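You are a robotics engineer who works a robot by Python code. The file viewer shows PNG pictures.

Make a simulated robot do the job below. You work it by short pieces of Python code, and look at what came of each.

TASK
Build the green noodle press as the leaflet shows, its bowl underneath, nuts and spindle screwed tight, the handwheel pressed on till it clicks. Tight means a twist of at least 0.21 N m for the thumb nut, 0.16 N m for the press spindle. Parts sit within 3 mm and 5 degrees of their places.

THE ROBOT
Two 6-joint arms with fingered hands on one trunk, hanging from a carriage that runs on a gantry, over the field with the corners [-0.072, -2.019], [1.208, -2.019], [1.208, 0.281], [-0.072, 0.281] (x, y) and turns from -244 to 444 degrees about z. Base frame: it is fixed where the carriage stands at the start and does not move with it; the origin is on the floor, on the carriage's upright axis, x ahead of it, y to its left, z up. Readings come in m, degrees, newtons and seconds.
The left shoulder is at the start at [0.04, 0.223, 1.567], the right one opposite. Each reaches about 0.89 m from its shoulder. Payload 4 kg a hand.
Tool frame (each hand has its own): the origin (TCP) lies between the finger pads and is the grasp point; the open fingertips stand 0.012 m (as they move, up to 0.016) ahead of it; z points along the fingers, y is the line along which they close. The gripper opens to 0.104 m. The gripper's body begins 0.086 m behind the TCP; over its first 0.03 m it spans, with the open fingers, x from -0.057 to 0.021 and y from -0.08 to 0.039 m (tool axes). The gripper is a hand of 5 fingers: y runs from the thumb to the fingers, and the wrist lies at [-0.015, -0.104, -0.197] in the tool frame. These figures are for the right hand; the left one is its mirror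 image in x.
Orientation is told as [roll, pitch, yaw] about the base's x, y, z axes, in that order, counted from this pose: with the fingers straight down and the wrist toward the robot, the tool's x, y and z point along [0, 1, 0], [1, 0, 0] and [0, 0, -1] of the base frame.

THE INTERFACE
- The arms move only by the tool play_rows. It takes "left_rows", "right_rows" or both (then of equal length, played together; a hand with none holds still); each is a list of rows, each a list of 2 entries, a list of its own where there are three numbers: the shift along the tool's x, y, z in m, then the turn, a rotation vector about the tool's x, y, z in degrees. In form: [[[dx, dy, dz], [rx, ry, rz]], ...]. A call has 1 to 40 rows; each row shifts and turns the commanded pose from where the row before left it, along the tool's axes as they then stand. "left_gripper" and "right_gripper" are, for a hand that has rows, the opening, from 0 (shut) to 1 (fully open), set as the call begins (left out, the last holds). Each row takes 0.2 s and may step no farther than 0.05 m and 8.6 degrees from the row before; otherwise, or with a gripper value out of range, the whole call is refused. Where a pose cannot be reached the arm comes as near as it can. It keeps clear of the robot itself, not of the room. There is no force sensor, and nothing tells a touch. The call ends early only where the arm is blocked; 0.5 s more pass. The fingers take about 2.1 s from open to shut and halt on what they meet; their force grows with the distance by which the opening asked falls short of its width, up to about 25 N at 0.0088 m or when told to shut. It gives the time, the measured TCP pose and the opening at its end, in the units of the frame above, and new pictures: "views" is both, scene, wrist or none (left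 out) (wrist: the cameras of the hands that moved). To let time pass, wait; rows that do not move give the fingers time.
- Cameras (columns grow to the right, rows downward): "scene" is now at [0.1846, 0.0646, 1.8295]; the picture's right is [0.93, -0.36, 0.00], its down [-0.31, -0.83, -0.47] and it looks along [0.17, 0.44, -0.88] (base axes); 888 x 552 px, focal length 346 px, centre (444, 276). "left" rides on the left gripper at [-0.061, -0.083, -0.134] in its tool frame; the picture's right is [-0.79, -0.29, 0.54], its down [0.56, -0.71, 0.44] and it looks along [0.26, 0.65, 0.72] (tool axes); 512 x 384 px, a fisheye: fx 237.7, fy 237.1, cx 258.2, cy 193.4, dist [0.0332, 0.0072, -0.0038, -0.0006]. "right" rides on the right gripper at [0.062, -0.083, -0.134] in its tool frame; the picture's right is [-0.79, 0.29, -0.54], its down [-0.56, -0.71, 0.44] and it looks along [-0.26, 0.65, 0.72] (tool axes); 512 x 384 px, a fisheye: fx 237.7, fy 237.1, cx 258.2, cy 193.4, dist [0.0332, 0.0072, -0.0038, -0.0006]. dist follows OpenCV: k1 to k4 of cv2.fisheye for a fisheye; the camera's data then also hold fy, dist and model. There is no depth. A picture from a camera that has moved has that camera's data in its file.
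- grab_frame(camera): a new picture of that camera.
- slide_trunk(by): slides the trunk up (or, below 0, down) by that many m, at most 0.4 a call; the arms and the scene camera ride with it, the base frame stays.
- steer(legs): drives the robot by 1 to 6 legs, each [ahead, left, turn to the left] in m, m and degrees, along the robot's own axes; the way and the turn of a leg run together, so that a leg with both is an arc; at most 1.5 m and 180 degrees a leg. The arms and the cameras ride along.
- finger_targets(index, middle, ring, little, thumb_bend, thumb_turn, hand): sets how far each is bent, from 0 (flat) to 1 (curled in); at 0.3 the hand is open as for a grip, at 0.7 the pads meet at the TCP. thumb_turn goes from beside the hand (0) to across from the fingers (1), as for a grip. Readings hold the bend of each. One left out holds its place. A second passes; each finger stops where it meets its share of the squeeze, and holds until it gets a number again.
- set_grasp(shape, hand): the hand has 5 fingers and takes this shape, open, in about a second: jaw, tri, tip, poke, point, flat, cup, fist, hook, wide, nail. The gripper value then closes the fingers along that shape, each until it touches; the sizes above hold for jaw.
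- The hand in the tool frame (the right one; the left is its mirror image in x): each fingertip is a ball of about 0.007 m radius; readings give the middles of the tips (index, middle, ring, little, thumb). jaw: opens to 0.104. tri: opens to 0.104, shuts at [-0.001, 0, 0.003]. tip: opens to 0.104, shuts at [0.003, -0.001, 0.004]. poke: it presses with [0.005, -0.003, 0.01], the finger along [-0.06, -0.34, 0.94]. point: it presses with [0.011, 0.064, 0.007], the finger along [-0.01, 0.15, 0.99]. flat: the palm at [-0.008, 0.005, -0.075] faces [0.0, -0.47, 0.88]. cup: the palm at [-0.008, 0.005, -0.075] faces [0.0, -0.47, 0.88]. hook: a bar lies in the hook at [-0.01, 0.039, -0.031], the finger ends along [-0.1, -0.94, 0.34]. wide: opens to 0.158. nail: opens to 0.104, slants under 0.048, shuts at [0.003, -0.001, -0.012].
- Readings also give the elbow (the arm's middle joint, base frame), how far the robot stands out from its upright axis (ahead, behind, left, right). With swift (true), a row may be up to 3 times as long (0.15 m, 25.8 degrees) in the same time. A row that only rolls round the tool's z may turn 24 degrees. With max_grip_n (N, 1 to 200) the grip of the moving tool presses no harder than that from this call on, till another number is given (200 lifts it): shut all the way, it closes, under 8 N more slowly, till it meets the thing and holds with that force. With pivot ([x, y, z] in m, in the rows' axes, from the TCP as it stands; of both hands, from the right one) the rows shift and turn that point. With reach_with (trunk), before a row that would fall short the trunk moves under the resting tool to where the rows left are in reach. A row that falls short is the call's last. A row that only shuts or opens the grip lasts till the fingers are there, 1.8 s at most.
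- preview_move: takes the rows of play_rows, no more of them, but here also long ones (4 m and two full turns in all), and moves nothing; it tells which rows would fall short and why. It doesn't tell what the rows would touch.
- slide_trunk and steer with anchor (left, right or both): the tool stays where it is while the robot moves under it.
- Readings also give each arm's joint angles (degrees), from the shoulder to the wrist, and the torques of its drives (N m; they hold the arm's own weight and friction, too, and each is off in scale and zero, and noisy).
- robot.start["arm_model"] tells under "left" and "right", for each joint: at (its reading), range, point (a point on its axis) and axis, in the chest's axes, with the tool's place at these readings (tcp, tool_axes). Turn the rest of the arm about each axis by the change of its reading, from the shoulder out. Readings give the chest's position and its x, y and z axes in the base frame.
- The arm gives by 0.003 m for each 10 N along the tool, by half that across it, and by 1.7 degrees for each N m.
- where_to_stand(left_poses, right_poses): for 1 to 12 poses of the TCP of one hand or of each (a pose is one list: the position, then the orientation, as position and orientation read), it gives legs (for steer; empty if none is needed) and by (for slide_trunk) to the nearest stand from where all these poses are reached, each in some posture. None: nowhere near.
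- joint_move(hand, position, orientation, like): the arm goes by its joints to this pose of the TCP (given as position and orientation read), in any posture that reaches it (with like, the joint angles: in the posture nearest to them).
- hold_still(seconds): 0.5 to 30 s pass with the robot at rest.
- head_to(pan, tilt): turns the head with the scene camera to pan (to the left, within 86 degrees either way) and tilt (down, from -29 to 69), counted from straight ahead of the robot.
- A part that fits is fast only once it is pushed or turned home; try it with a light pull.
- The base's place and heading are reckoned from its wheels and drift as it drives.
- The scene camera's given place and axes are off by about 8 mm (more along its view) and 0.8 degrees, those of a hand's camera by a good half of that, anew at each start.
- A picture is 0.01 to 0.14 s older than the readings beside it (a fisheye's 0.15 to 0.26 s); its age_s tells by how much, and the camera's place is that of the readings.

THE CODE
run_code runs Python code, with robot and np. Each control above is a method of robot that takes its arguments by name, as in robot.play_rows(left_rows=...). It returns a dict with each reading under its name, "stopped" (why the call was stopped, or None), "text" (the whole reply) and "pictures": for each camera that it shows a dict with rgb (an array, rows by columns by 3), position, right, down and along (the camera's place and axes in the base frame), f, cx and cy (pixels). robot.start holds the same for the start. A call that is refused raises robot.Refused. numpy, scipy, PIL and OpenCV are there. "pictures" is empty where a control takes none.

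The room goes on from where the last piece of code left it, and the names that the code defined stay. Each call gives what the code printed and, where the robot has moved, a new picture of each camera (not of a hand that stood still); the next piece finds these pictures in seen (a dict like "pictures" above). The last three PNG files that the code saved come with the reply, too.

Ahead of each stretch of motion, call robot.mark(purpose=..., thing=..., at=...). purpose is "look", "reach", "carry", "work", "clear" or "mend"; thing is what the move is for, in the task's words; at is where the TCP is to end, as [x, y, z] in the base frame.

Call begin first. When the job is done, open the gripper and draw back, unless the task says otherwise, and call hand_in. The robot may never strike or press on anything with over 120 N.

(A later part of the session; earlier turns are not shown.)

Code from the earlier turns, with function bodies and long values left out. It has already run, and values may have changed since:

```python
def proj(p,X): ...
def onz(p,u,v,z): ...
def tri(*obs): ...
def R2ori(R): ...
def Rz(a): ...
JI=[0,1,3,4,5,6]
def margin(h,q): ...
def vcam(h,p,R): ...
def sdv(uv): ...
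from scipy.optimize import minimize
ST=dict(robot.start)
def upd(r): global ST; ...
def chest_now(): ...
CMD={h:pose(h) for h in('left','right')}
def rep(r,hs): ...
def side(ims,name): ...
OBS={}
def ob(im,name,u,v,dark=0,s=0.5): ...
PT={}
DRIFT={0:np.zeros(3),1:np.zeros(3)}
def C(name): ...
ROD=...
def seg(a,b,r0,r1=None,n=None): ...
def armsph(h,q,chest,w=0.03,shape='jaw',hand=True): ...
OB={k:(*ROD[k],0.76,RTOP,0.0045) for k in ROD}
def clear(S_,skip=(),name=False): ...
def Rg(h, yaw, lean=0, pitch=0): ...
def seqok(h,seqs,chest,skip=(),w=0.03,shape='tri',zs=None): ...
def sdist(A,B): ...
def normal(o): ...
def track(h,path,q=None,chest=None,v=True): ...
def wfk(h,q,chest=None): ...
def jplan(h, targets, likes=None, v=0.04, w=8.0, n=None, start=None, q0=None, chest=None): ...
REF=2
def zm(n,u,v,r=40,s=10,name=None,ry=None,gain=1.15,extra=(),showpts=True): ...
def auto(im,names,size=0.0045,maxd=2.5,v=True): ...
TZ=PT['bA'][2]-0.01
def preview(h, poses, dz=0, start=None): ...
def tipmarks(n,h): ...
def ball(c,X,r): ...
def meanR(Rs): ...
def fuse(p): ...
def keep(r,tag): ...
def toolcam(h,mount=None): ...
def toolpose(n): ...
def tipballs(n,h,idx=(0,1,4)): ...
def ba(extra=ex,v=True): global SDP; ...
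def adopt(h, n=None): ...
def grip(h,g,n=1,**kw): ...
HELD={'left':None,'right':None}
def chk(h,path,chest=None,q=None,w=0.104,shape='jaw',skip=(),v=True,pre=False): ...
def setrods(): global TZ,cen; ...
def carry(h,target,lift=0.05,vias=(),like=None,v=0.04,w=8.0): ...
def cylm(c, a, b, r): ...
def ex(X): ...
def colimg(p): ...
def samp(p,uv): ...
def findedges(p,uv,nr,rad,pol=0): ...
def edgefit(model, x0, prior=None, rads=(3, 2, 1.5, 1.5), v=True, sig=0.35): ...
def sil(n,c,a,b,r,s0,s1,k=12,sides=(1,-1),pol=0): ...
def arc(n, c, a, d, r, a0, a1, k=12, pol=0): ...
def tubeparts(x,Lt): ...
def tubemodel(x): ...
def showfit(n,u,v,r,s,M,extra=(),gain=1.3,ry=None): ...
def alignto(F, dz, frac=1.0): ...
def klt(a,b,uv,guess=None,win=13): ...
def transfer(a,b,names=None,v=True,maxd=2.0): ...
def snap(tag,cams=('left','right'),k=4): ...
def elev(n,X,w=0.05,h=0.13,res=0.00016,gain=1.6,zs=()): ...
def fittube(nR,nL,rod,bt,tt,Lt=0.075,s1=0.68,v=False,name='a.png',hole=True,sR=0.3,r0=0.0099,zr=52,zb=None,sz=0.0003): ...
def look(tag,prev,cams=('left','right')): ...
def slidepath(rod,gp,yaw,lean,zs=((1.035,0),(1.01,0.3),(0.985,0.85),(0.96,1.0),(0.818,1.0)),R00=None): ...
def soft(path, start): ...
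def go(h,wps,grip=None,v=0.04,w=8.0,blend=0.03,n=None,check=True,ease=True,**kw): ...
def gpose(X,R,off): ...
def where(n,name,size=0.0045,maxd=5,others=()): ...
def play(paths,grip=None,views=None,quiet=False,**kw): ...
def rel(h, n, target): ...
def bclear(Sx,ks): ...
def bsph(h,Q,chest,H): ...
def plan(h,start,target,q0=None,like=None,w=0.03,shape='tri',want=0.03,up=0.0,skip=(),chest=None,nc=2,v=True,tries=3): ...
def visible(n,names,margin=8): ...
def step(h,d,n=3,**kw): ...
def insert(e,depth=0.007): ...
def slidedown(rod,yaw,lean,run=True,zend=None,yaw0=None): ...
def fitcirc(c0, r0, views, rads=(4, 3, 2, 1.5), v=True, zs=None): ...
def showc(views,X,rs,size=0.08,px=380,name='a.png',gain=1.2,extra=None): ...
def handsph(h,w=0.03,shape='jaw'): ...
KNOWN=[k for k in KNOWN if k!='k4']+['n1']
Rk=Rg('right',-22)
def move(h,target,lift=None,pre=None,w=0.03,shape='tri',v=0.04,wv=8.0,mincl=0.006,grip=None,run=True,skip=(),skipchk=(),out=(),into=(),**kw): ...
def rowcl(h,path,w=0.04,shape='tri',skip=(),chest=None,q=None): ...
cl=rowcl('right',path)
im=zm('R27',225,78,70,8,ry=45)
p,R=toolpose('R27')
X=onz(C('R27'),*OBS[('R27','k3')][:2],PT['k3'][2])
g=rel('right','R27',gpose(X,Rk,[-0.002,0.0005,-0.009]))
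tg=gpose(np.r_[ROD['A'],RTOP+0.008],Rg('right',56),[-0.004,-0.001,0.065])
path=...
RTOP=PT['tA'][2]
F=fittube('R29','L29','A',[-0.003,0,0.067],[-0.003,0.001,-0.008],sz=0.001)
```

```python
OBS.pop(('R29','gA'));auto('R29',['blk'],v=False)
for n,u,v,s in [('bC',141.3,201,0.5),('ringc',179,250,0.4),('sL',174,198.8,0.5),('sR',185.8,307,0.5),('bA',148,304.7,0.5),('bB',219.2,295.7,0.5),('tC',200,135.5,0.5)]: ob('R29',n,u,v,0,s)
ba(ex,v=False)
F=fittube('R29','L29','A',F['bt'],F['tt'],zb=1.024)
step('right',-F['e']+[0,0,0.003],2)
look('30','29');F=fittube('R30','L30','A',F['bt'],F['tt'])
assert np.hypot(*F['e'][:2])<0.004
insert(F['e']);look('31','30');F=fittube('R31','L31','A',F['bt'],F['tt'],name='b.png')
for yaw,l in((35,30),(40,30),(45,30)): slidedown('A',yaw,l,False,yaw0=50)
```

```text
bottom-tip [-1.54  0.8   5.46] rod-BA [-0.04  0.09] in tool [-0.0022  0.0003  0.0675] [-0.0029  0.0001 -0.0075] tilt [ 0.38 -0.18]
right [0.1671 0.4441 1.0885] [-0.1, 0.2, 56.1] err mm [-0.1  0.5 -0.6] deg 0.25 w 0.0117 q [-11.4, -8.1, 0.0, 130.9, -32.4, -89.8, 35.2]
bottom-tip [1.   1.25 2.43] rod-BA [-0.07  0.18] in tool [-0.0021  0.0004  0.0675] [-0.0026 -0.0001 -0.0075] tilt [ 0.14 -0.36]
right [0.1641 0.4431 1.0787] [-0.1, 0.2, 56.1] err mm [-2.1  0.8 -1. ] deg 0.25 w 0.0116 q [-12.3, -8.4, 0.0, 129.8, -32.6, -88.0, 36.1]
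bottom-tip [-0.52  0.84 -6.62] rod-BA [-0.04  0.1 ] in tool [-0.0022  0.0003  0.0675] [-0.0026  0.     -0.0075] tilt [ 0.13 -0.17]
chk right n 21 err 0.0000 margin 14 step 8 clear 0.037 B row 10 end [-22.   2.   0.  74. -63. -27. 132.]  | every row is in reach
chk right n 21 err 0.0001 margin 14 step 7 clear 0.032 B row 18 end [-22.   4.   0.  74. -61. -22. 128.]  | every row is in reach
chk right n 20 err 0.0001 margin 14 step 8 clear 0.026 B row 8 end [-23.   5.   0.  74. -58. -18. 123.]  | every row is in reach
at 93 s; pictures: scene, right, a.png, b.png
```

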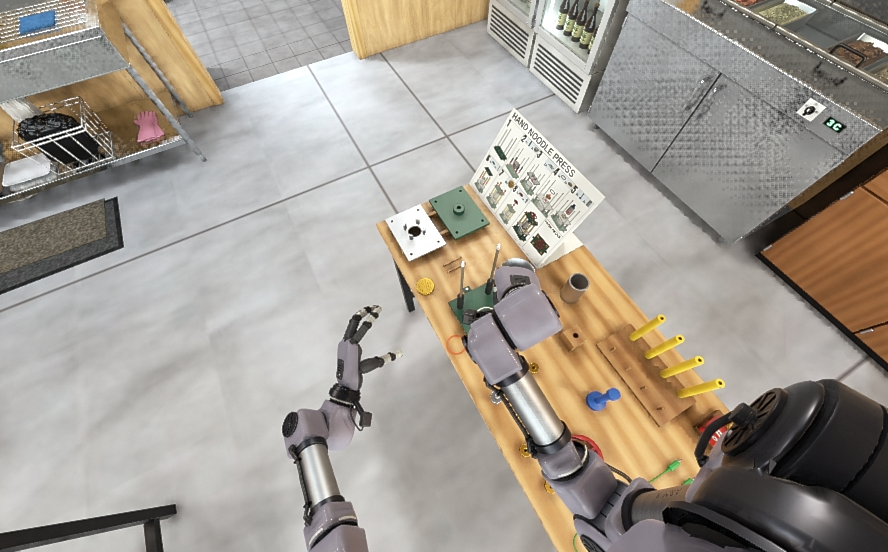

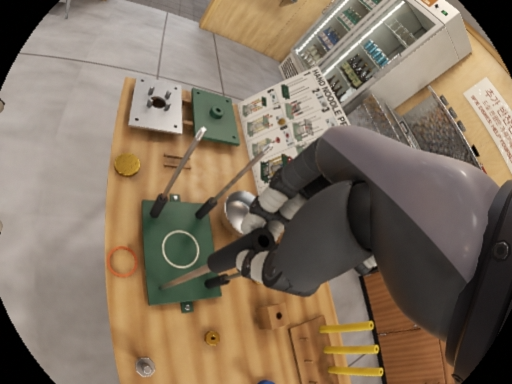

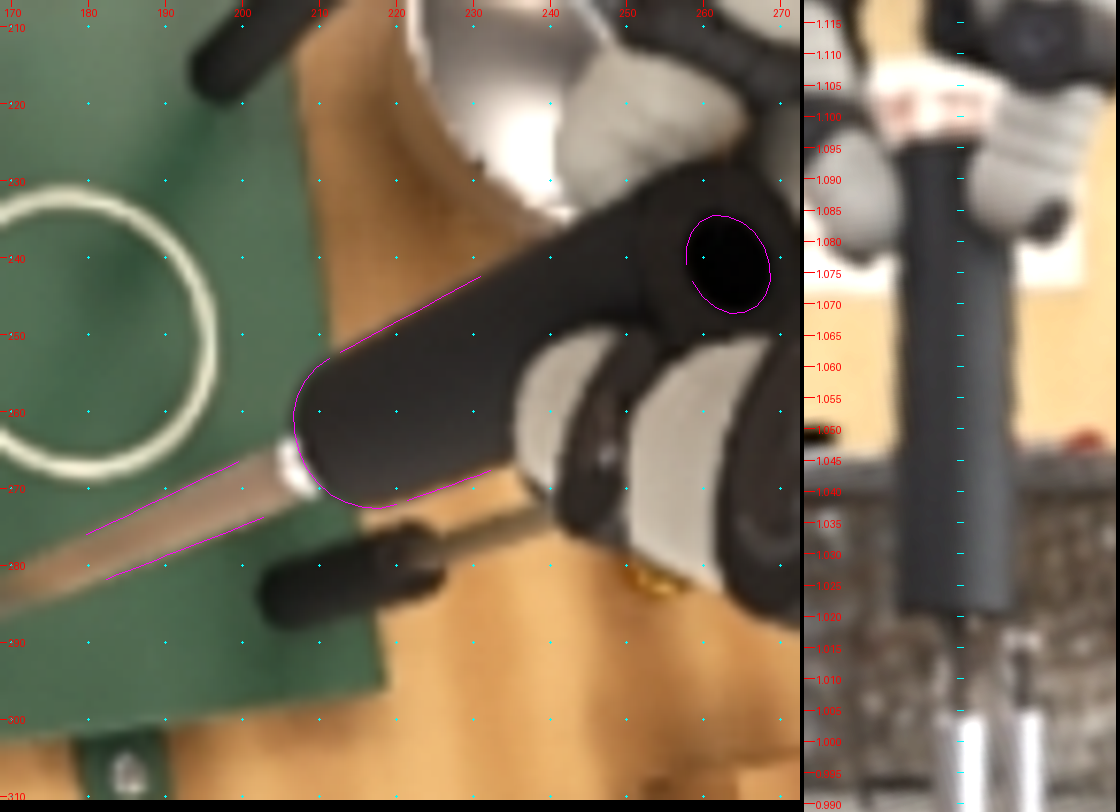

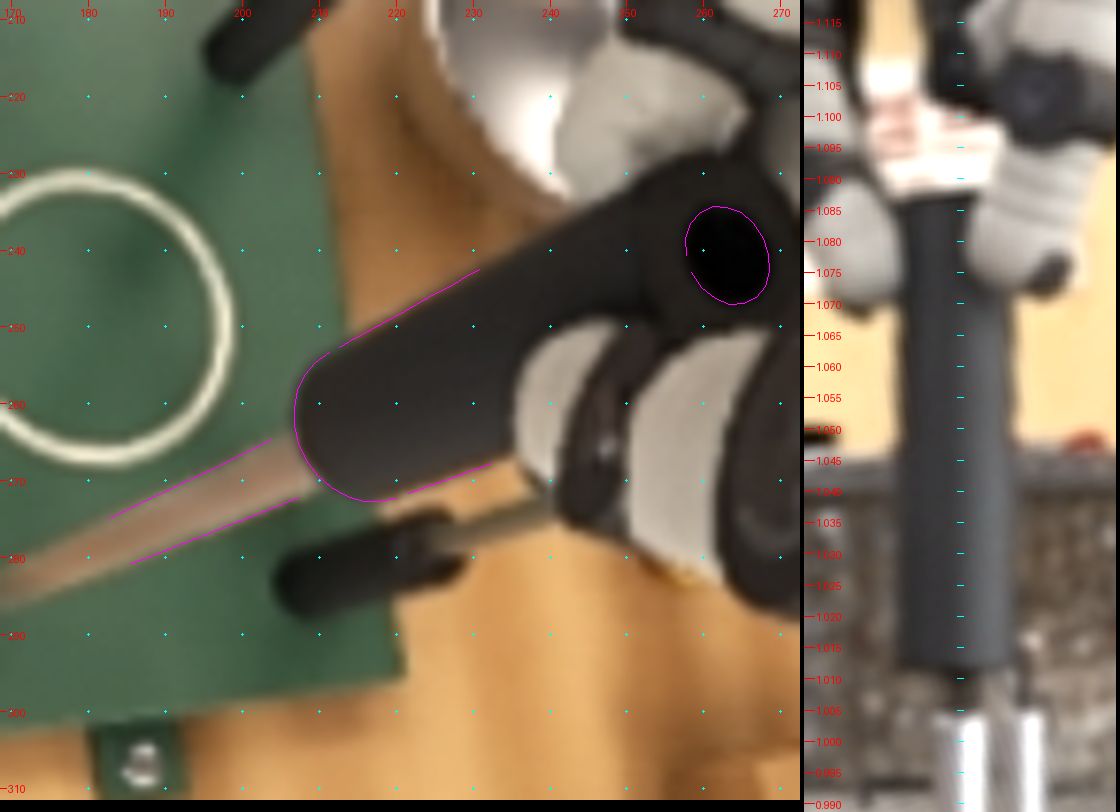

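```python
slidedown('A',40,30,zend=PT['bA'][2]+F['bt'][2]-0.003,yaw0=50)
robot.mark(purpose='clear',thing='black spacer',at=(CMD['right'][0]+[0.02,-0.03,0.04]).tolist())
grip('right',0.38);OB['sA']=(*ROD['A'],0.75,0.827,0.01);snap('32')
setrods();CEN=(PT['tA']+PT['tD'])[:2]/2;print(CEN,PT['ringc'],TZ)
SEEDS=np.array([[-25,15,0,100,-20,-60,90],[-10,15,0,100,10,-60,0],[0,30,0,80,60,-50,-70],[0,30,0,80,90,-30,-130]],float)
ch=np.array(chest_now());BOFF=np.array([-0.008,0,-0.012]);BW=np.array([0.368,0.5875,0.788])
YS=list(range(-30,226,15))
def row(o): return ' '.join('%7s'%('-' if m<0 else '%d/%d'%(m,c*1000)) for m,c,q in o)
print(' '*12,' '.join('%7d'%y for y in YS))
for zc in(1.48,1.42,1.36):
    print(zc,'pick   ',row(normal(seqok('right',[[gpose(BW+[0,0,z],Rg('right',y),BOFF) for z in(0.05,0)] for y in YS],ch,skip=('bowl',),zs=[zc]*2,w=0.13,shape='jaw'))))
    print(zc,'place  ',row(normal(seqok('right',[[gpose(np.r_[CEN,z],Rg('right',y),BOFF) for z in(0.85,0.798)] for y in YS],ch,skip=('bowl',),zs=[zc]*2,w=0.12,shape='jaw'))))
```

```text
chk right n 21 err 0.0001 margin 14 step 7 clear 0.032 B row 18 end [-22.   3.   0.  74. -61. -23. 128.]  | every row is in reach
right [0.1682 0.4412 0.8202] [29.6, 0.0, 40.0] err mm [ 0.1 -0.5  0. ] deg 0.40 w 0.011 q [-22.2, 3.5, 0.0, 74.8, -59.9, -22.8, 126.7]
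w 0.0386 tips [[0.0076, 0.0255, 0.0046], [-0.01, 0.0265, 0.004], [-0.0257, -0.0068, -0.056], [-0.0417, -0.0098, -0.0626], [0.0007, -0.0278, 0.0023]] bend [0.55, 0.55, 0.95, 0.97, 0.55, 1.0] t 99.1
[0.2185 0.5169] [0.2181 0.5168 0.7514] 0.7413113030039081
                 -30     -15       0      15      30      45      60      75      90     105     120     135     150     165     180     195     210     225
1.48 pick          -       -       -       -       -   2/-36  14/-35  25/-32    26/2       -       -       -       -       -       -       -       -       -
1.48 place         -   20/-2   24/13    24/6  25/-11  26/-35  28/-33  30/-13   33/-4  36/-23  40/-44  43/-35  45/-20   45/-6   29/-7       -       -       -
1.42 pick          -       -  18/-34   34/-8  40/-13  42/-28  44/-35  47/-22   51/-1   54/23   45/23       -       -       -       -       -       -       -
1.42 place     12/-9   18/-2   24/13    24/6  25/-11  26/-35  28/-33  31/-13   35/-4  39/-23  43/-44  47/-42  49/-34  44/-24  33/-16  23/-16  14/-34   7/-35
1.36 pick      15/-7  23/-31  28/-34   35/-8  43/-18  46/-32  49/-32  52/-20    56/1   59/23   62/23   57/23   43/15       -       -       -       -       -
1.36 place         -    8/-2   16/13    24/6  25/-11  27/-35  29/-33  33/-13   36/-4  35/-23  35/-44  38/-45  41/-36  43/-30  31/-25  19/-29   8/-29       -
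at 99 s; pictures: scene, right
```

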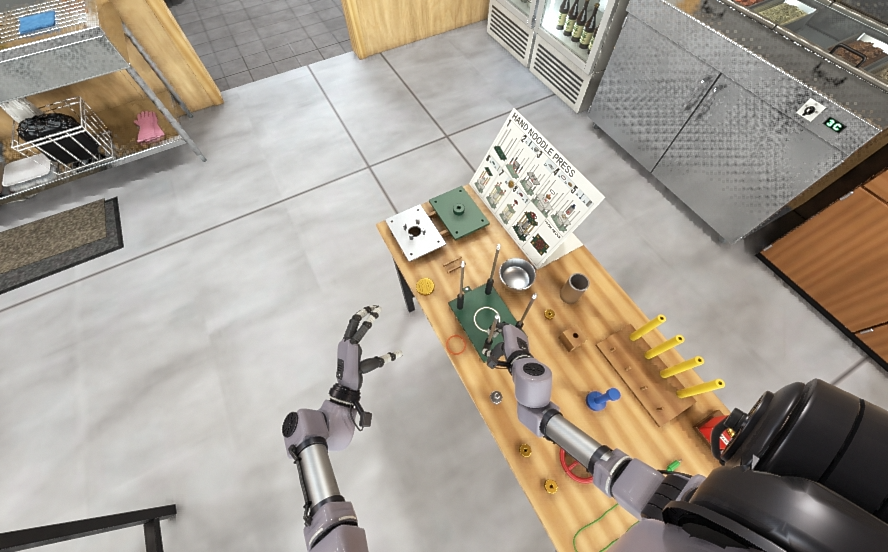

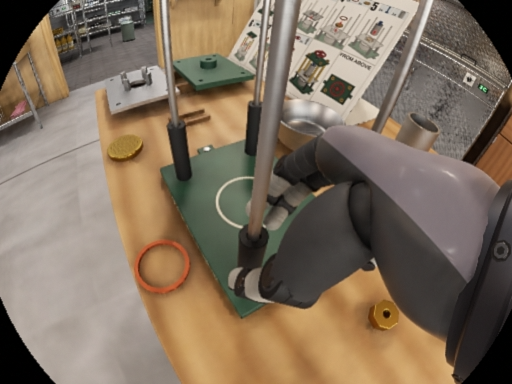

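```python
SEEDS=np.array([[-25,15,0,100,-20,-60,90],[-50,25,0,100,-20,-60,130],[-10,15,0,100,10,-60,0],[0,30,0,80,60,-50,-70]],float)
MP=np.mean([PT['m'+k] for k in 'ABCD'],0);GP=np.mean([PT['g'+k] for k in 'ABCD'],0);print(MP,GP)
def ev(poses_fn,ys,ch,zs,w,shape,skip=()):
    o=normal(seqok('right',[poses_fn(y) for y in ys],ch,skip=skip,zs=zs,w=w,shape=shape))
    return ' '.join('%d:%d/%d'%(y,m,c*1000) for y,(m,c,q) in zip(ys,o) if m>0 and c>0.003)
for st in[(-0.065,0.2,95),(-0.065,0.27,85),(-0.065,0.27,95),(-0.065,0.27,105),(-0.065,0.2,105)]:
    ch=np.array([st[0],st[1],0,st[2]]);print(st)
    for zc in(1.42,1.5): print('  bowl pick',zc,ev(lambda y:[gpose(BW+[0,0,z],Rg('right',y),BOFF) for z in(0.05,0)],range(-30,181,15),ch,[zc]*2,0.13,'jaw',('bowl',)))
    for zs in([1.5]*3,[1.62,1.55,1.5]): print('  cage',zs,ev(lambda y:[gpose(np.r_[CEN,z],Rg('right',y),BOFF) for z in(1.08,0.93,0.798)],[-5,0,5,10,175,180,185,190],ch,zs,0.12,'jaw',('bowl',)))
    for zc in(1.25,1.33): print('  plate',zc,ev(lambda y:[(MP,Rg('right',y))],[0,180],ch,[zc],0.15,'jaw',('table',)),'top',ev(lambda y:[(GP+[0,0,0.02],Rg('right',y))],[0,45,90,135,180],ch,[zc],0.05,'tri'))
```

```text
[0.1682 0.8974 0.7677] [0.3384 0.8976 0.7717]
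(-0.065, 0.2, 95)
  bowl pick 1.42 105:43/23 120:45/23 135:49/23 150:54/15 180:30/10
  bowl pick 1.5 105:47/23 120:50/23 135:41/23
  cage [1.5, 1.5, 1.5] -5:6/6 0:6/13 5:5/14 10:5/9
  cage [1.62, 1.55, 1.5] -5:11/6 0:11/13 5:10/14 10:10/9
  plate 1.25  top 
  plate 1.33  top 
(-0.065, 0.27, 85)
  bowl pick 1.42 105:44/23 120:46/23 135:50/23 150:47/15 180:24/10
  bowl pick 1.5 105:43/23 120:46/23 135:47/23 150:39/15
  cage [1.5, 1.5, 1.5] 
  cage [1.62, 1.55, 1.5] 
  plate 1.25  top 
  plate 1.33  top 
(-0.065, 0.27, 95)
  bowl pick 1.42 105:29/23 120:30/23 150:39/15 180:37/10
  bowl pick 1.5 105:40/23 120:42/23 135:46/23 165:37/8
  cage [1.5, 1.5, 1.5] 
  cage [1.62, 1.55, 1.5] -5:8/6 0:7/13 5:7/14 10:7/9 180:25/3
  plate 1.25 0:14/34 180:26/5 top 
  plate 1.33  top 0:9/39 135:17/39
(-0.065, 0.27, 105)
  bowl pick 1.42 90:15/15 150:20/15 165:26/8 180:32/10
  bowl pick 1.5 105:28/23 150:38/15 165:43/8 180:33/10
  cage [1.5, 1.5, 1.5] -5:8/6 0:9/13 5:8/14 10:8/9
  cage [1.62, 1.55, 1.5] -5:14/6 0:14/13 5:14/14 10:13/9
  plate 1.25 0:18/25 top 135:48/28
  plate 1.33 0:23/44 top 135:48/31
(-0.065, 0.2, 105)
  bowl pick 1.42 105:26/23 135:30/23 150:36/15 180:42/10
  bowl pick 1.5 105:39/23 120:41/23 135:46/23 150:31/15
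  cage [1.5, 1.5, 1.5] 0:4/13 5:7/14 10:11/9
  cage [1.62, 1.55, 1.5] -5:17/6 0:18/13 5:18/14 10:18/9
  plate 1.25 0:5/61 top 135:32/3
  plate 1.33  top
at 99 s; pictures: none, as the robot has not moved
```

```python
chest=np.array([-0.064,0.272,1.48,103.6]);RS=[]
for z in(1.08,0.93,0.80):
    o=normal(seqok('right',[[gpose(np.r_[CEN,z],Rg('right',3),BOFF)]],chest,skip=('bowl',),w=0.12,shape='jaw'))[0];print(z,o[0],o[1],o[2][0].round() if o[2] else None)
    if o[2]: RS.append(armsph('right',o[2][0],chest,0.12))
RS=np.vstack(RS)[::2]
T=np.array([[*ROD[k],z] for k in ROD for z in(0.76,1.0,1.06)])
def cost2(x,v=False):
    q=np.zeros(7);q[JI]=x;p,R=wfk('left',q,chest)
    cam=vcam('left',p,R);s=sdv(proj(cam,T));d=np.linalg.norm(T-cam['position'],axis=1)
    A=armsph('left',q,chest,0.104)[::2];cl=sdist(A,RS);A2=A.copy();A2[:,2]-=0.17;c2=min(clear(A),clear(A2))
    c=d.mean()*5+(np.maximum(0,20-s)**2).sum()*3e-4+1e3*max(0,0.06-cl)**2+1e3*max(0,0.05-c2)**2+0.01*max(0,10-margin('left',q))**2+30*(cam['position'][2]-1.0)**2+0.01*max(0,40-q[3])**2+0.01*max(0,25-abs(q[5]))**2+0.02*max(0,-7-q[1])**2
    if v: print(q.round(),p,R2ori(R),'cam',cam['position'],'d',d[1::3],'s',s.min().round(),'cl',round(cl,3),round(c2,3),'c',round(c,2)); return p,R,q
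    return c
res=[]
for x0 in([17,-8,48,105,-60,-79],[0,-5,70,100,-80,-60],[0,-5,60,80,-80,-30],[-10,-5,70,120,-80,-90]):
    r=minimize(cost2,x0,method='BFGS',options=dict(maxiter=60,eps=1e-2));res.append(cost2(r.x,True))
```

```text
1.08 6.406056000273981 0.06337324613016379 [ -30.  -17.    0.  136.  -53. -101.   80.]
0.93 13.347893149127815 0.02189423379029624 [-32. -10.   0. 110. -45. -84. 104.]
0.8 17.326794010922768 0.016238801811854577 [-25.  -6.   0.  79. -45. -69. 121.]
[ 19.  -8.   0.  57.  91. -92. -77.] [-0.0823  0.6871  1.0121] [-47.8495 -52.6078  46.0239] cam [-0.2338  0.6132  1.0286] d [0.4383 0.5318 0.4038 0.5037] s 18.0 cl 0.194 0.047 c 2.52
[ -20.   -8.    0.  100.   97.  -91. -110.] [-0.0644  0.5194  1.0237] [ 23.3983 -65.6493  -2.9648] cam [-0.1938  0.4159  0.9886] d [0.3633 0.4633 0.403  0.4951] s 17.0 cl 0.06 0.049 c 2.27
[-15.  -7.   0.  97.  96. -82. -87.] [-0.0774  0.5636  1.0178] [-29.5328 -61.3839  47.6555] cam [-0.2001  0.4469  1.0154] d [0.3689 0.4691 0.3964 0.491 ] s 11.0 cl 0.105 0.048 c 2.31
[-11.  -8.   0.  93.  95. -90. -94.] [-0.0709  0.5644  1.0201] [-10.8847 -65.3134  24.4694] cam [-0.2062  0.4638  1.0045] d [0.3753 0.4754 0.396  0.492 ] s 17.0 cl 0.091 0.049 c 2.3
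at 99 s; pictures: none, as the robot has not moved
```

```python
def previewS(h,poses,chest):
    c=np.array(chest_now());Z=Rz(c[3]-chest[3])
    ps=[(Z@(np.asarray(p)-np.array(chest[:3]))+c[:3],Z@R) for p,R in poses]
    t=preview(h,ps).split('\n')[0]
    return 'OK' if 'every row' in t else t[t.find('short:'):][:90]
DIE=np.array([0.108,0.70,TZ+0.006]);RING=np.array([0.103,0.493,TZ+0.003])
for y0,hd in((0.272,103.6),(0.272,112),(0.25,112),(0.272,120)):
    ch=np.array([-0.064,y0,0,hd]);print(y0,hd)
    for zc in(1.48,1.55,1.62):
        ch[2]=zc;print('  top',zc,previewS('right',[(np.r_[CEN,zc-0.62],Rg('right',20))]+[gpose(np.r_[CEN,z],Rg('right',3),BOFF) for z in(0.95,1.03,1.09)],ch),'| low',ev(lambda y:[gpose(np.r_[CEN,0.797],Rg('right',y),BOFF)],[0,5],ch,[zc],0.12,'tri',('bowl',)),'| pick',ev(lambda y:[gpose(BW+[0,0,z],Rg('right',y),BOFF) for z in(0.05,0)],range(0,181,15),ch,[zc]*2,0.13,'tri',('bowl',)))
    for zc in(1.3,1.36,1.42): print('  plate',zc,ev(lambda y:[(MP,Rg('right',y))],[0,180],ch,[zc],0.15,'jaw',('table',)),'| die',ev(lambda y:[(DIE,Rg('right',y))],range(-60,181,30),ch,[zc],0.07,'tri',('table',)),'| ring',ev(lambda y:[(RING,Rg('right',y))],range(-60,181,30),ch,[zc],0.07,'tri',('table',)))
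```

```text
0.272 103.6
  top 1.48 short: row 3, 4 (row 3: the arm would meet the robot's body; short by 0.071 m and 0.0 degr | low 0:17/13 5:17/14 | pick 105:26/23 120:27/23 135:30/23 150:35/15 165:40/8 180:45/10
  top 1.55 short: row 4 (row 4: the arm would meet the robot's body; short by 0.052 m and 0.0 degrees | low 0:18/13 5:19/14 | pick 105:38/23 120:39/23
  top 1.62 OK | low 0:4/13 5:8/14 | pick 
  plate 1.3 0:22/29 180:30/19 | die -30:3/47 0:7/44 30:6/55 60:9/42 | ring 
  plate 1.36  | die -60:3/53 -30:12/55 0:9/44 30:9/55 60:12/42 | ring -60:4/15 60:2/16
  plate 1.42  | die -30:13/55 0:11/44 30:12/55 60:15/42 | ring -60:3/15 -30:3/14 30:3/7 60:8/16
0.272 112
  top 1.48 OK | low 0:20/13 5:20/14 | pick 75:18/23 165:28/8 180:33/10
  top 1.55 OK | low 0:21/13 5:21/14 | pick 60:3/15 105:24/23 120:30/23
  top 1.62 OK | low 0:12/13 5:13/14 | pick 
  plate 1.3 0:21/12 | die 0:14/44 30:13/55 60:17/42 | ring 
  plate 1.36 0:29/43 | die -30:8/35 0:15/44 30:15/55 60:18/39 | ring -60:2/15 -30:2/14 60:4/16
  plate 1.42  | die -30:19/55 0:16/44 30:16/48 60:20/31 | ring -30:6/14 0:3/14 30:4/7 60:10/16
0.25 112
  top 1.48 OK | low 0:21/13 5:21/14 | pick 75:21/23 105:20/23 120:19/23 135:23/23 150:27/15 180:38/10
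  top 1.55 OK | low 0:22/13 5:21/14 | pick 60:5/8 105:30/23 120:27/23
  top 1.62 OK | low 0:10/13 5:12/14 | pick 
  plate 1.3 0:25/19 180:31/19 | die 0:14/44 30:15/55 60:18/42 | ring 
  plate 1.36 0:19/70 | die -30:9/37 0:16/44 30:16/55 60:20/38 | ring -30:4/14 60:5/16
  plate 1.42  | die -30:20/55 0:17/44 30:18/49 60:21/32 | ring -30:8/14 0:5/14 30:6/7 60:10/16
0.272 120
  top 1.48 short: row 4 (row 4: joint 3 at its end (1 is at the shoulder); short by 0.011 m and 0.0 d | low 0:22/13 5:22/14 | pick 60:13/16 75:3/23 180:24/10
  top 1.55 OK | low 0:22/13 5:22/14 | pick 120:7/24
  top 1.62 OK | low 0:11/13 5:11/14 | pick 
  plate 1.3  | die 0:9/16 30:20/31 60:24/11 | ring -30:2/14
  plate 1.36 0:28/16 180:40/58 | die -30:4/8 0:18/18 30:20/27 60:24/10 | ring -30:6/14 60:6/16
  plate 1.42 0:18/94 | die -30:16/45 0:21/35 30:21/26 60:24/7 | ring -30:9/14 0:6/14 30:6/7 60:11/16
at 99 s; pictures: scene
```

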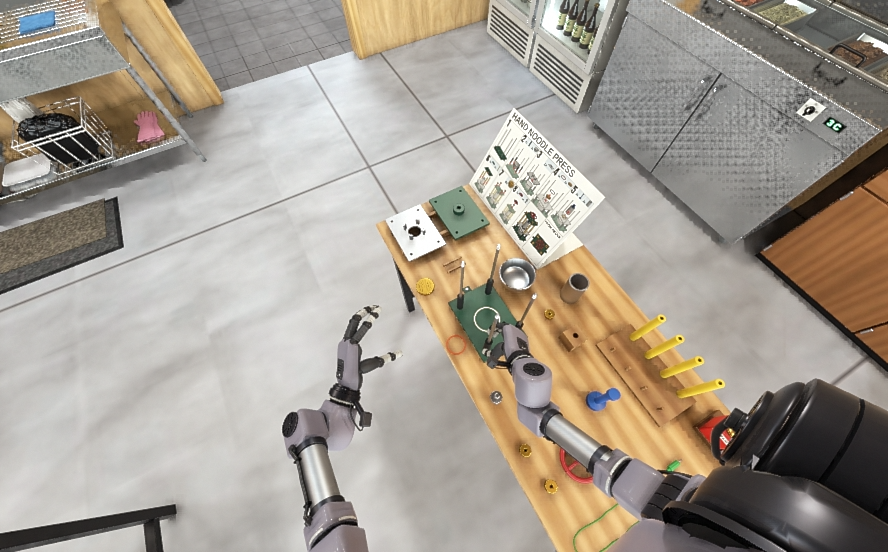

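```python
chest=np.array([-0.064,0.25,1.4807,112]);RS=[]
for z in(1.08,0.93,0.80):
    o=normal(seqok('right',[[gpose(np.r_[CEN,z],Rg('right',3),BOFF)]],chest,skip=('bowl',),w=0.12,shape='jaw'))[0];print(z,o[0],o[1],o[2][0].round() if o[2] else None)
    if o[2]: RS.append(armsph('right',o[2][0],chest,0.12))
RS=np.vstack(RS)[::2];res=[]
for x0 in([17,-8,48,105,-60,-79],[-10,-8,90,97,-91,-100],[0,-5,70,90,-80,-60],[0,-5,80,120,-80,-120]):
    r=minimize(cost2,x0,method='BFGS',options=dict(maxiter=60,eps=1e-2));res.append(cost2(r.x,True));print(previewS('left',[res[-1][:2]],chest))
```

```text
1.08 3.877635951273021 0.06337324613016332 [ -33.   -4.    0.  138.  -42. -111.   93.]
0.93 20.022304957347753 0.02189423379029586 [-35.  -3.   0. 111. -37. -90. 112.]
0.8 21.35559430138484 0.016238801811854577 [-27.  -2.   0.  81. -38. -72. 126.]
[ 20.  -8.   0.  55.  90. -91. -75.] [-0.1439  0.6633  1.0111] [-50.3072 -50.6643  57.0532] cam [-0.2819  0.5672  1.0314] d [0.4686 0.5657 0.4521 0.552 ] s 18.0 cl 0.237 0.048 c 2.72
OK
[ -38.   -7.    0.  108.  103.  -76. -107.] [-0.0907  0.4397  1.0198] [-16.5856 -64.5488  58.2669] cam [-0.1608  0.286   1.0076] d [0.3642 0.4569 0.4497 0.5276] s 16.0 cl 0.096 0.049 c 2.37
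short: row 1 (row 1: the arm would meet the robot's body; short by 0.317 m and 38.0 degree
[  4.  -8.   0.  76.  88. -84. -61.] [-0.1383  0.6197  1.0048] [-58.2167 -42.3671  70.1082] cam [-0.2638  0.5115  1.04  ] d [0.4397 0.5386 0.4415 0.54  ] s 16.0 cl 0.206 0.047 c 2.65
short: row 1 (row 1: the arm would meet the robot's body; short by 0.133 m and 26.0 degree
[ -21.   -7.    0.  100.  100.  -99. -109.] [-0.09    0.4654  1.0403] [ 29.2745 -69.1273  -7.2139] cam [-0.2146  0.3606  0.9936] d [0.3915 0.49   0.4476 0.5359] s 17.0 cl 0.092 0.049 c 2.44
short: row 1 (row 1: the arm would meet the robot's body; short by 0.295 m and 59.0 degree
at 99 s; pictures: scene
```

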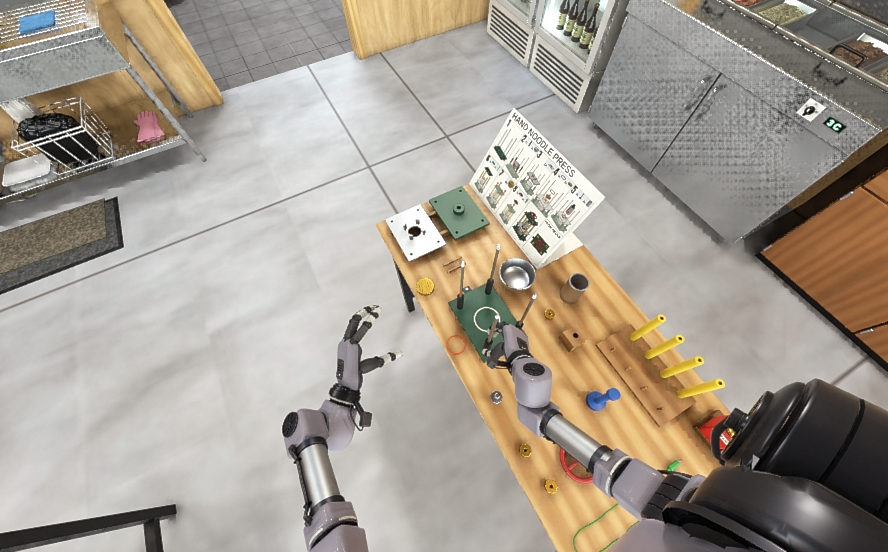

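```python
def toold(pz,chN):
    c=np.array(chest_now());Z=Rz(c[3]-chN[3]);return (Z@(np.asarray(pz[0])-np.array(chN[:3]))+c[:3],Z@pz[1])
c0=np.array(chest_now());chN=chest.copy()
Rb=Rg('right',76);BOFF=np.array([-0.004,0,-0.011])
tgR=toold(gpose(BW+[0,0,0.075],Rb,BOFF),chN);tgL=toold(res[0][:2],chN)
p,R=CMD['right']
pr=move('right',tgR,lift=-0.04*R[:,2]+0.012*Rz(-50)[:,0],w=0.04,mincl=0.004,run=False,skipchk=('sA',));rowcl('right',pr)
pl=jplan('left',[tgL],[res[0][2]],n=len(pr));cL_=chk('left',pl,pre=True)
qR=track('right',pr,v=False)[0][-1]
for s in np.linspace(0,1,7):
    ch=c0+(chN-c0)*s;print(clear(armsph('right',qR,ch,0.04,'tri'),name=True),clear(armsph('left',cL_['Q'][-1],ch,0.104),name=True))
```

```text
chk right n 11 err 0.0001 margin 17 step 7 clear 0.015 A row 0 end [-49.  36.   0.  85. -39. -18. 103.]  | every row is in reach
10:sA 22:A 43:B 54:spindle 73:B 64:blk 47:blk 45:blk 44:blk 44:blk 44:blk
chk left n 11 err 0.0001 margin 12 step 3 clear 0.179 table row 0 end [ 20.  -8.   0.  55.  90. -91. -75.]  | every row is in reach
(np.float64(0.044014753178852735), 'blk') (np.float64(0.21546458207186675), 'A')
(np.float64(0.044014753178852846), 'blk') (np.float64(0.2159242304296638), 'table')
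(np.float64(0.04170520726961486), 'barrel') (np.float64(0.2159242304296638), 'table')
(np.float64(0.02785925837309844), 'barrel') (np.float64(0.2159242304296638), 'table')
(np.float64(0.00572731518505918), 'B') (np.float64(0.2159242304296638), 'table')
(np.float64(0.013150115559335585), 'B') (np.float64(0.2159242304296638), 'table')
(np.float64(0.04034044763958451), 'B') (np.float64(0.2159242304296638), 'table')
at 99 s; pictures: scene
```

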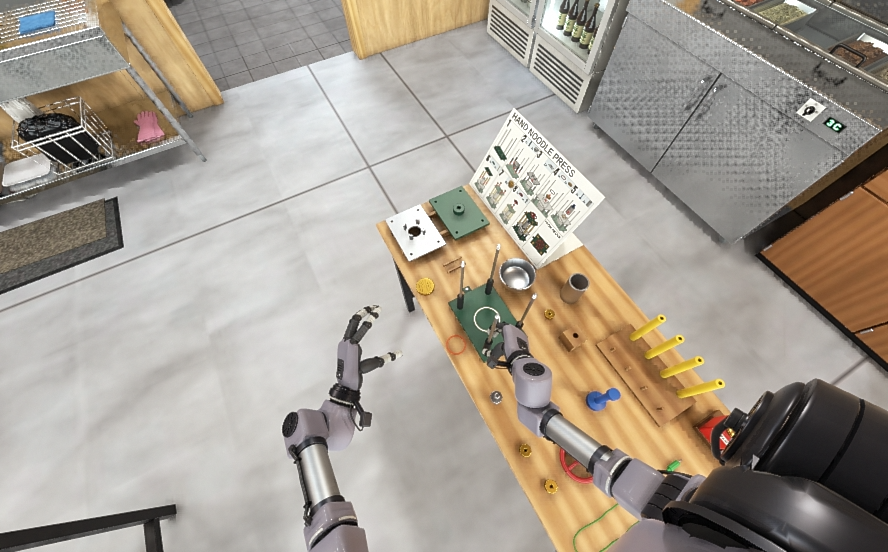

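```python
tgR=toold(gpose(BW+[0.02,0,0.135],Rb,BOFF),chN)
pr=move('right',tgR,lift=-0.04*R[:,2]+0.012*Rz(-50)[:,0],w=0.04,mincl=0.004,run=False,skipchk=('sA',))
pl=jplan('left',[tgL],[res[0][2]],n=len(pr));qR=track('right',pr,v=False)[0][-1]
cls=[clear(armsph('right',qR,c0+(chN-c0)*s,0.04,'tri')) for s in np.linspace(0,1,15)];print(np.round(cls,3));assert min(cls)>0.03
robot.mark(purpose='reach',thing='bowl',at=(BW-[0,0,0.011]).tolist())
play({'right':pr,'left':pl})
def drive(x,y,hd,tag=None):
    global REF
    c=np.array(chest_now());dh=hd-c[3];th=np.radians(dh);d=Rz(-(c[3]+dh/2))@[x-c[0],y-c[1],0]
    if abs(th)>1e-3: d=d*(th/2)/np.sin(th/2)
    r=upd(robot.steer(legs=[[float(d[0]),float(d[1]),float(dh)]]));print(r['stopped'],np.array(chest_now()))
    c2=np.array(chest_now());Z=Rz(c2[3]-c[3])
    for h in('left','right'): CMD[h]=(Z@(CMD[h][0]-c[:3])+np.r_[c2[:2],c[2]],Z@CMD[h][1])
    rep(r,['left','right']);REF=max(DRIFT)+1;DRIFT[REF]=np.zeros(3);return r
drive(-0.064,0.248,111.8)
snap('33',('left','right','scene'))
side([zm('R33',130,230,130,3.5,ry=154),zm('S33',420,400,110,4,ry=130,gain=1)],'a.png')
```

```text
chk right n 12 err 0.0001 margin 3 step 8 clear 0.015 A row 0 end [-63.  52.   0.  94. -43. -24. 125.]  | every row is in reach
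[0.069 0.08  0.09  0.077 0.066 0.06  0.057 0.058 0.049 0.038 0.033 0.033 0.04  0.052 0.064]
right [0.4299 0.2994 0.9138] [-0.2, 0.3, 67.8] err mm [ 0.3 -0.3  1.8] deg 0.46 w 0.0383 q [-63.9, 52.7, 0.0, 94.8, -42.0, -24.5, 124.9]
left [-0.0812  0.4511  1.0121] [-50.0, -50.6, 48.6] err mm [ 0.5 -0.6  1. ] deg 0.34 w 0.1037 q [19.2, -8.2, 0.0, 56.5, 90.2, -90.5, -74.6]
None [ -0.0671   0.2484   1.4815 111.8631]
left [-0.1462  0.662   1.0126] [-50.2, -50.5, 56.6] err mm [-0.2  0.2  1.5] deg 0.29 w 0.1037 q [19.7, -8.2, 0.0, 55.6, 90.2, -90.9, -74.9]
right [0.3838 0.5857 0.9144] [-0.2, 0.3, 76.0] err mm [2.  0.  2.4] deg 0.39 w 0.0383 q [-63.9, 52.7, 0.0, 94.8, -41.9, -24.5, 124.8]
at 104 s; pictures: scene, right, left, a.png
```

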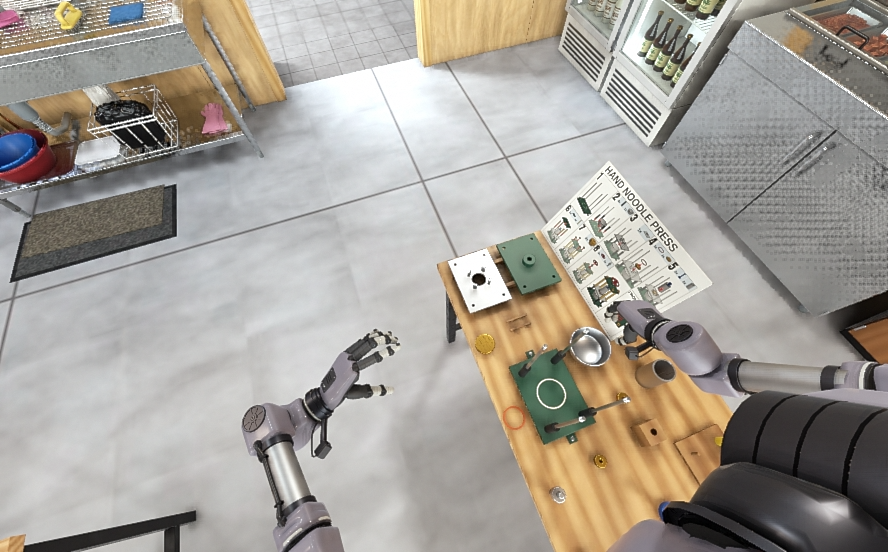

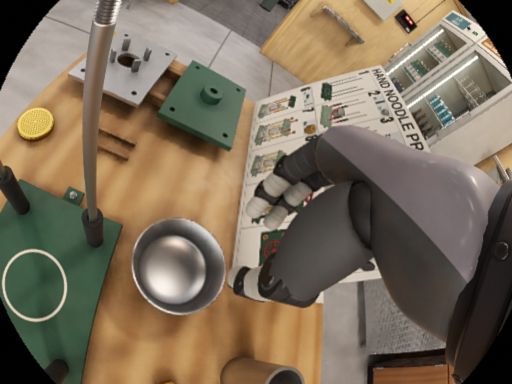

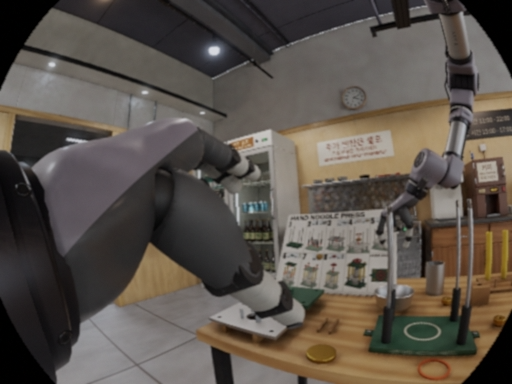

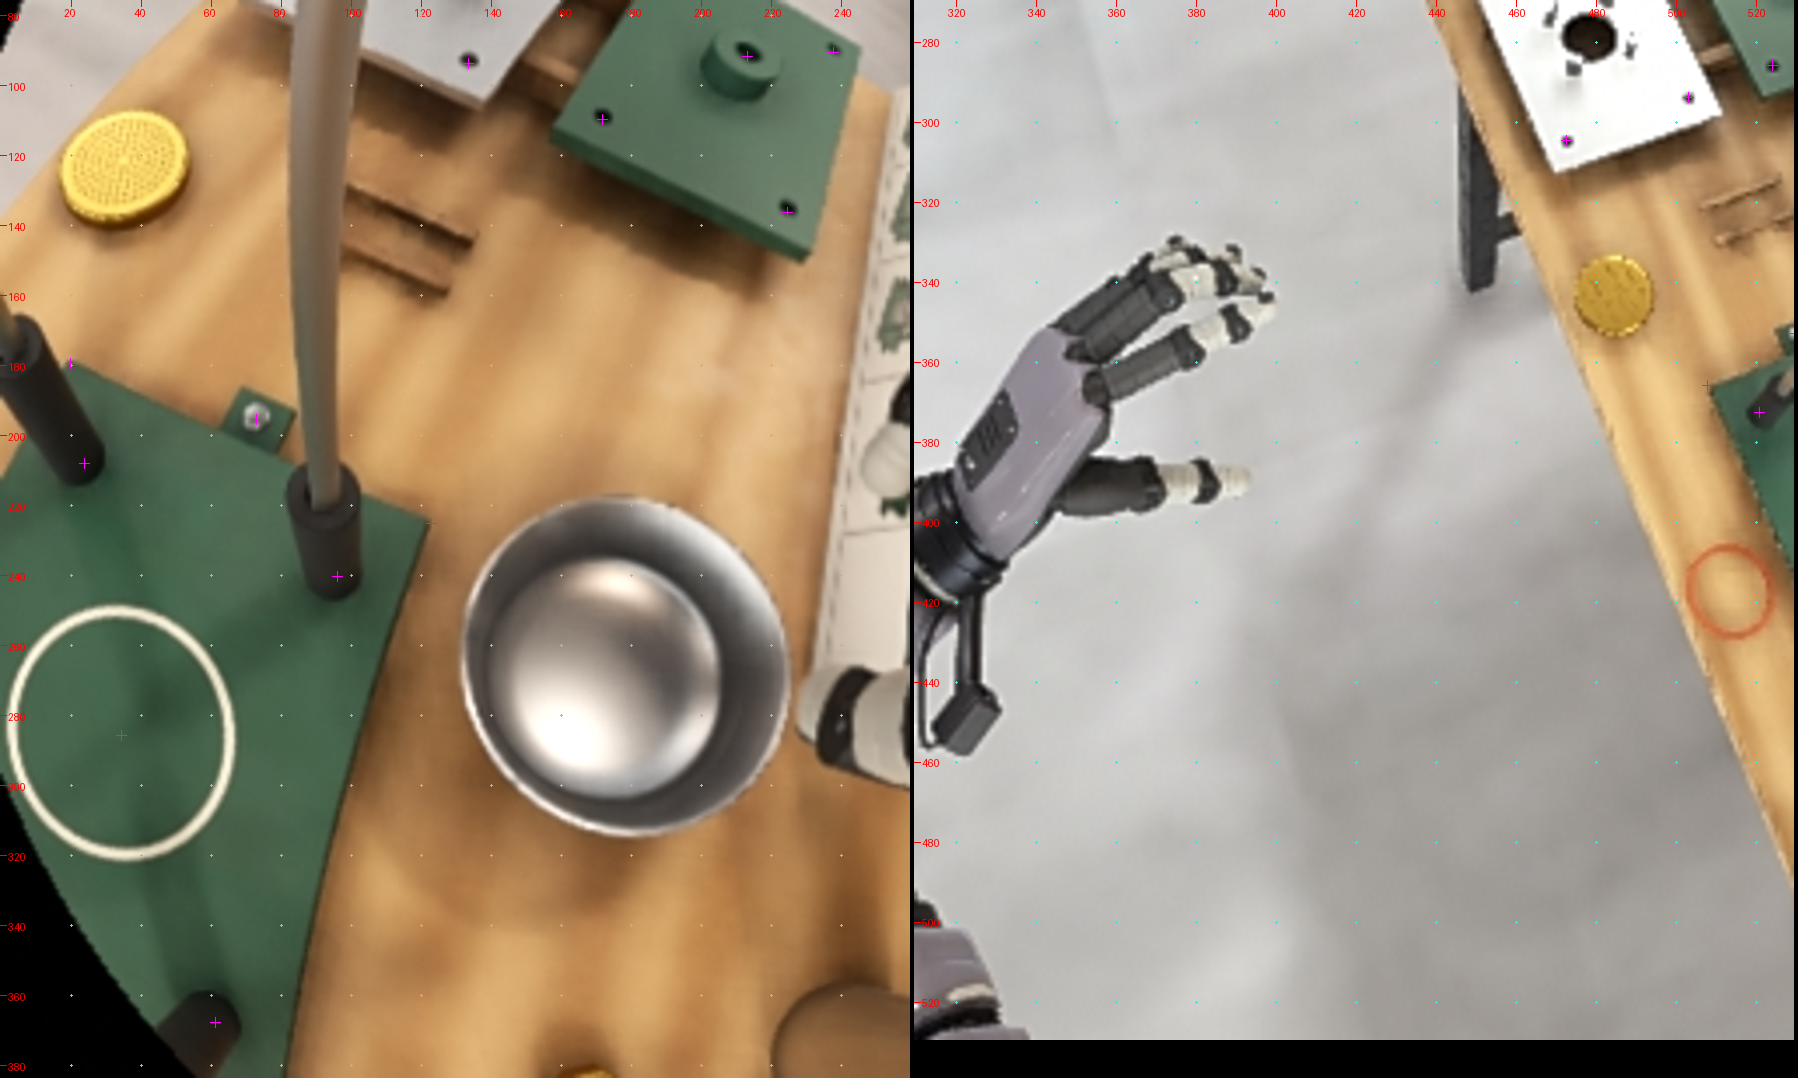

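```python
auto('R33',['boss','gA','gB','gC','gD','mB']);ob('R33','bD',122.6,224);ob('R33','sL',73,194.6);ob('R33','bC',19.6,178.3)
auto('S33',['boss','gA','gB','gC','gD','mA','mB','mC','mD','blk','n2'])
ba(ex);setrods();CEN=(PT['tA']+PT['tD'])[:2]/2;print(CEN,TZ,RTOP)
X,_=tri((C('R16'),208.3,310.7),(C('R9'),179.3,203.5),(C('L1'),389,281.5),(C('L9'),386,325),(C('R33'),178.6,265.5));print(X,_)
bowl,M=fitcirc(X,0.0555,[('R33',0,350),('R16',0,350),('R7',100,260),('R26',150,260),('R13',150,300),('R32',150,250)],rads=(1.5,1.2,1))
showc(['R33','R16','R13','R7'],bowl[:3]-[0,0,0.02],[bowl,np.r_[bowl[:2],TZ,0.038]])
zm('L33',380,290,130,5.5,'b.png',ry=94,gain=1.4)
```

```text
R33 boss(0.2,-1.1) gA(0.2,-1.0) gB(0.1,-1.3) gC(0.2,-1.0) gD(0.0,-1.1) mB(0.2,-1.1)
S33 boss(0.2,0.2) gA(0.2,0.2) gB(0.2,0.2) gC(0.4,-0.0) gD(0.3,0.2) mA(0.2,0.3) mB(0.2,0.2) mC(0.3,0.3) mD(0.2,0.2) blk(0.5,0.2) n2(0.2,0.3)
cost 197.4 nobs 500
scene [ 7.6  2.6 20.1] [-0.14 -0.49  0.55] sd [2.  1.8 0.9] [0.1  0.11 0.07]
left [-2.2  5.7  0.8] [-0.23  0.23 -0.02] sd [0.7 0.9 0.7] [0.08 0.09 0.06]
right [0.5 0.3 3.6] [-0.15  0.83 -0.3 ] sd [0.3 0.3 0.4] [0.04 0.04 0.04]
drift {0: [-1.38, 2.01, 0.03], 1: [0.6, 2.74, -0.0], 2: [-0.2, 1.0, 0.05], 3: [0.0, 0.0, 0.0]}
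[0.2183 0.5179] 0.7413969753707427 1.0185147547233997
[0.3668 0.5883 0.7869] [0.0003, 0.0006, 0.0009, 0.0004, 0.0009]
fit mm [368.14 588.86 789.79  55.21] sd [0.12 0.14 0.25 0.1 ] rms 1.0
at 104 s; pictures: a.png, b.png
```

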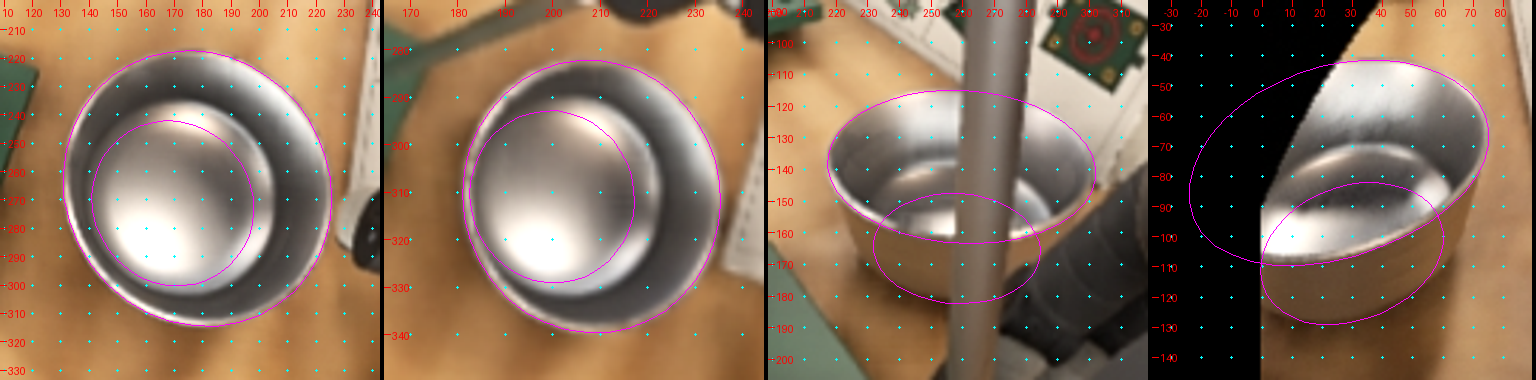

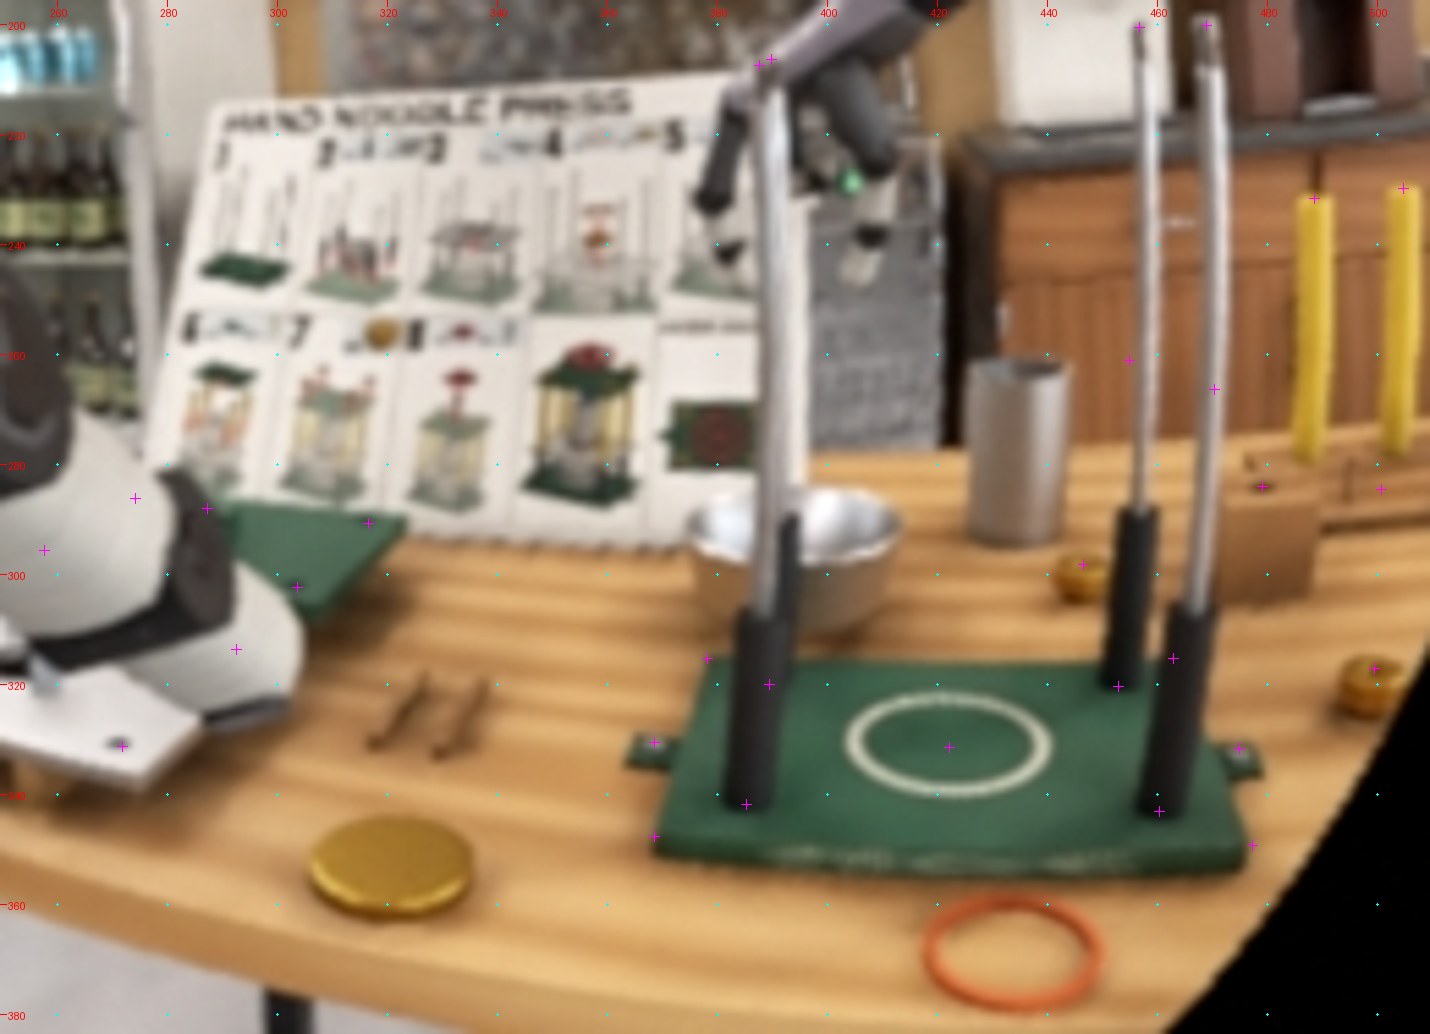

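```python
for n,u,v,s in [('mA',271,330.7,0.5),('blk',479,283.8,0.5),('ringc',422,331,0.6),('sL',368.3,330.3,0.5),('sR',474.5,331.6,0.6),('bC',368.3,347.6,0.6),('bA',476.4,349.3,0.6),('tA',468.7,199,0.7),('tB',456.7,199.8,0.7),('y1',488.5,231,0.5),('y2',504.7,229.3,0.5)]: ob('L33',n,u,v,0,s)
ba(ex,v=False)
def fingers(h='right',**kw):
    r=upd(robot.finger_targets(hand=h,**kw));print('w',ST[h+'_grip_width'],'tips',ST[h+'_fingertips'],'bend',ST[h+'_bend']);return r
fingers(index=0.17,middle=0.17,ring=0.17,thumb_bend=0.17)
```

```text
w 0.0738 tips [[0.0088, 0.0389, 0.0036], [-0.0104, 0.04, 0.0055], [-0.0268, -0.0082, -0.0479], [-0.0417, -0.0098, -0.0626], [-0.0028, -0.0487, 0.0024]] bend [0.45, 0.44, 0.92, 0.96, 0.39, 1.0]
at 105 s; pictures: scene, right
```

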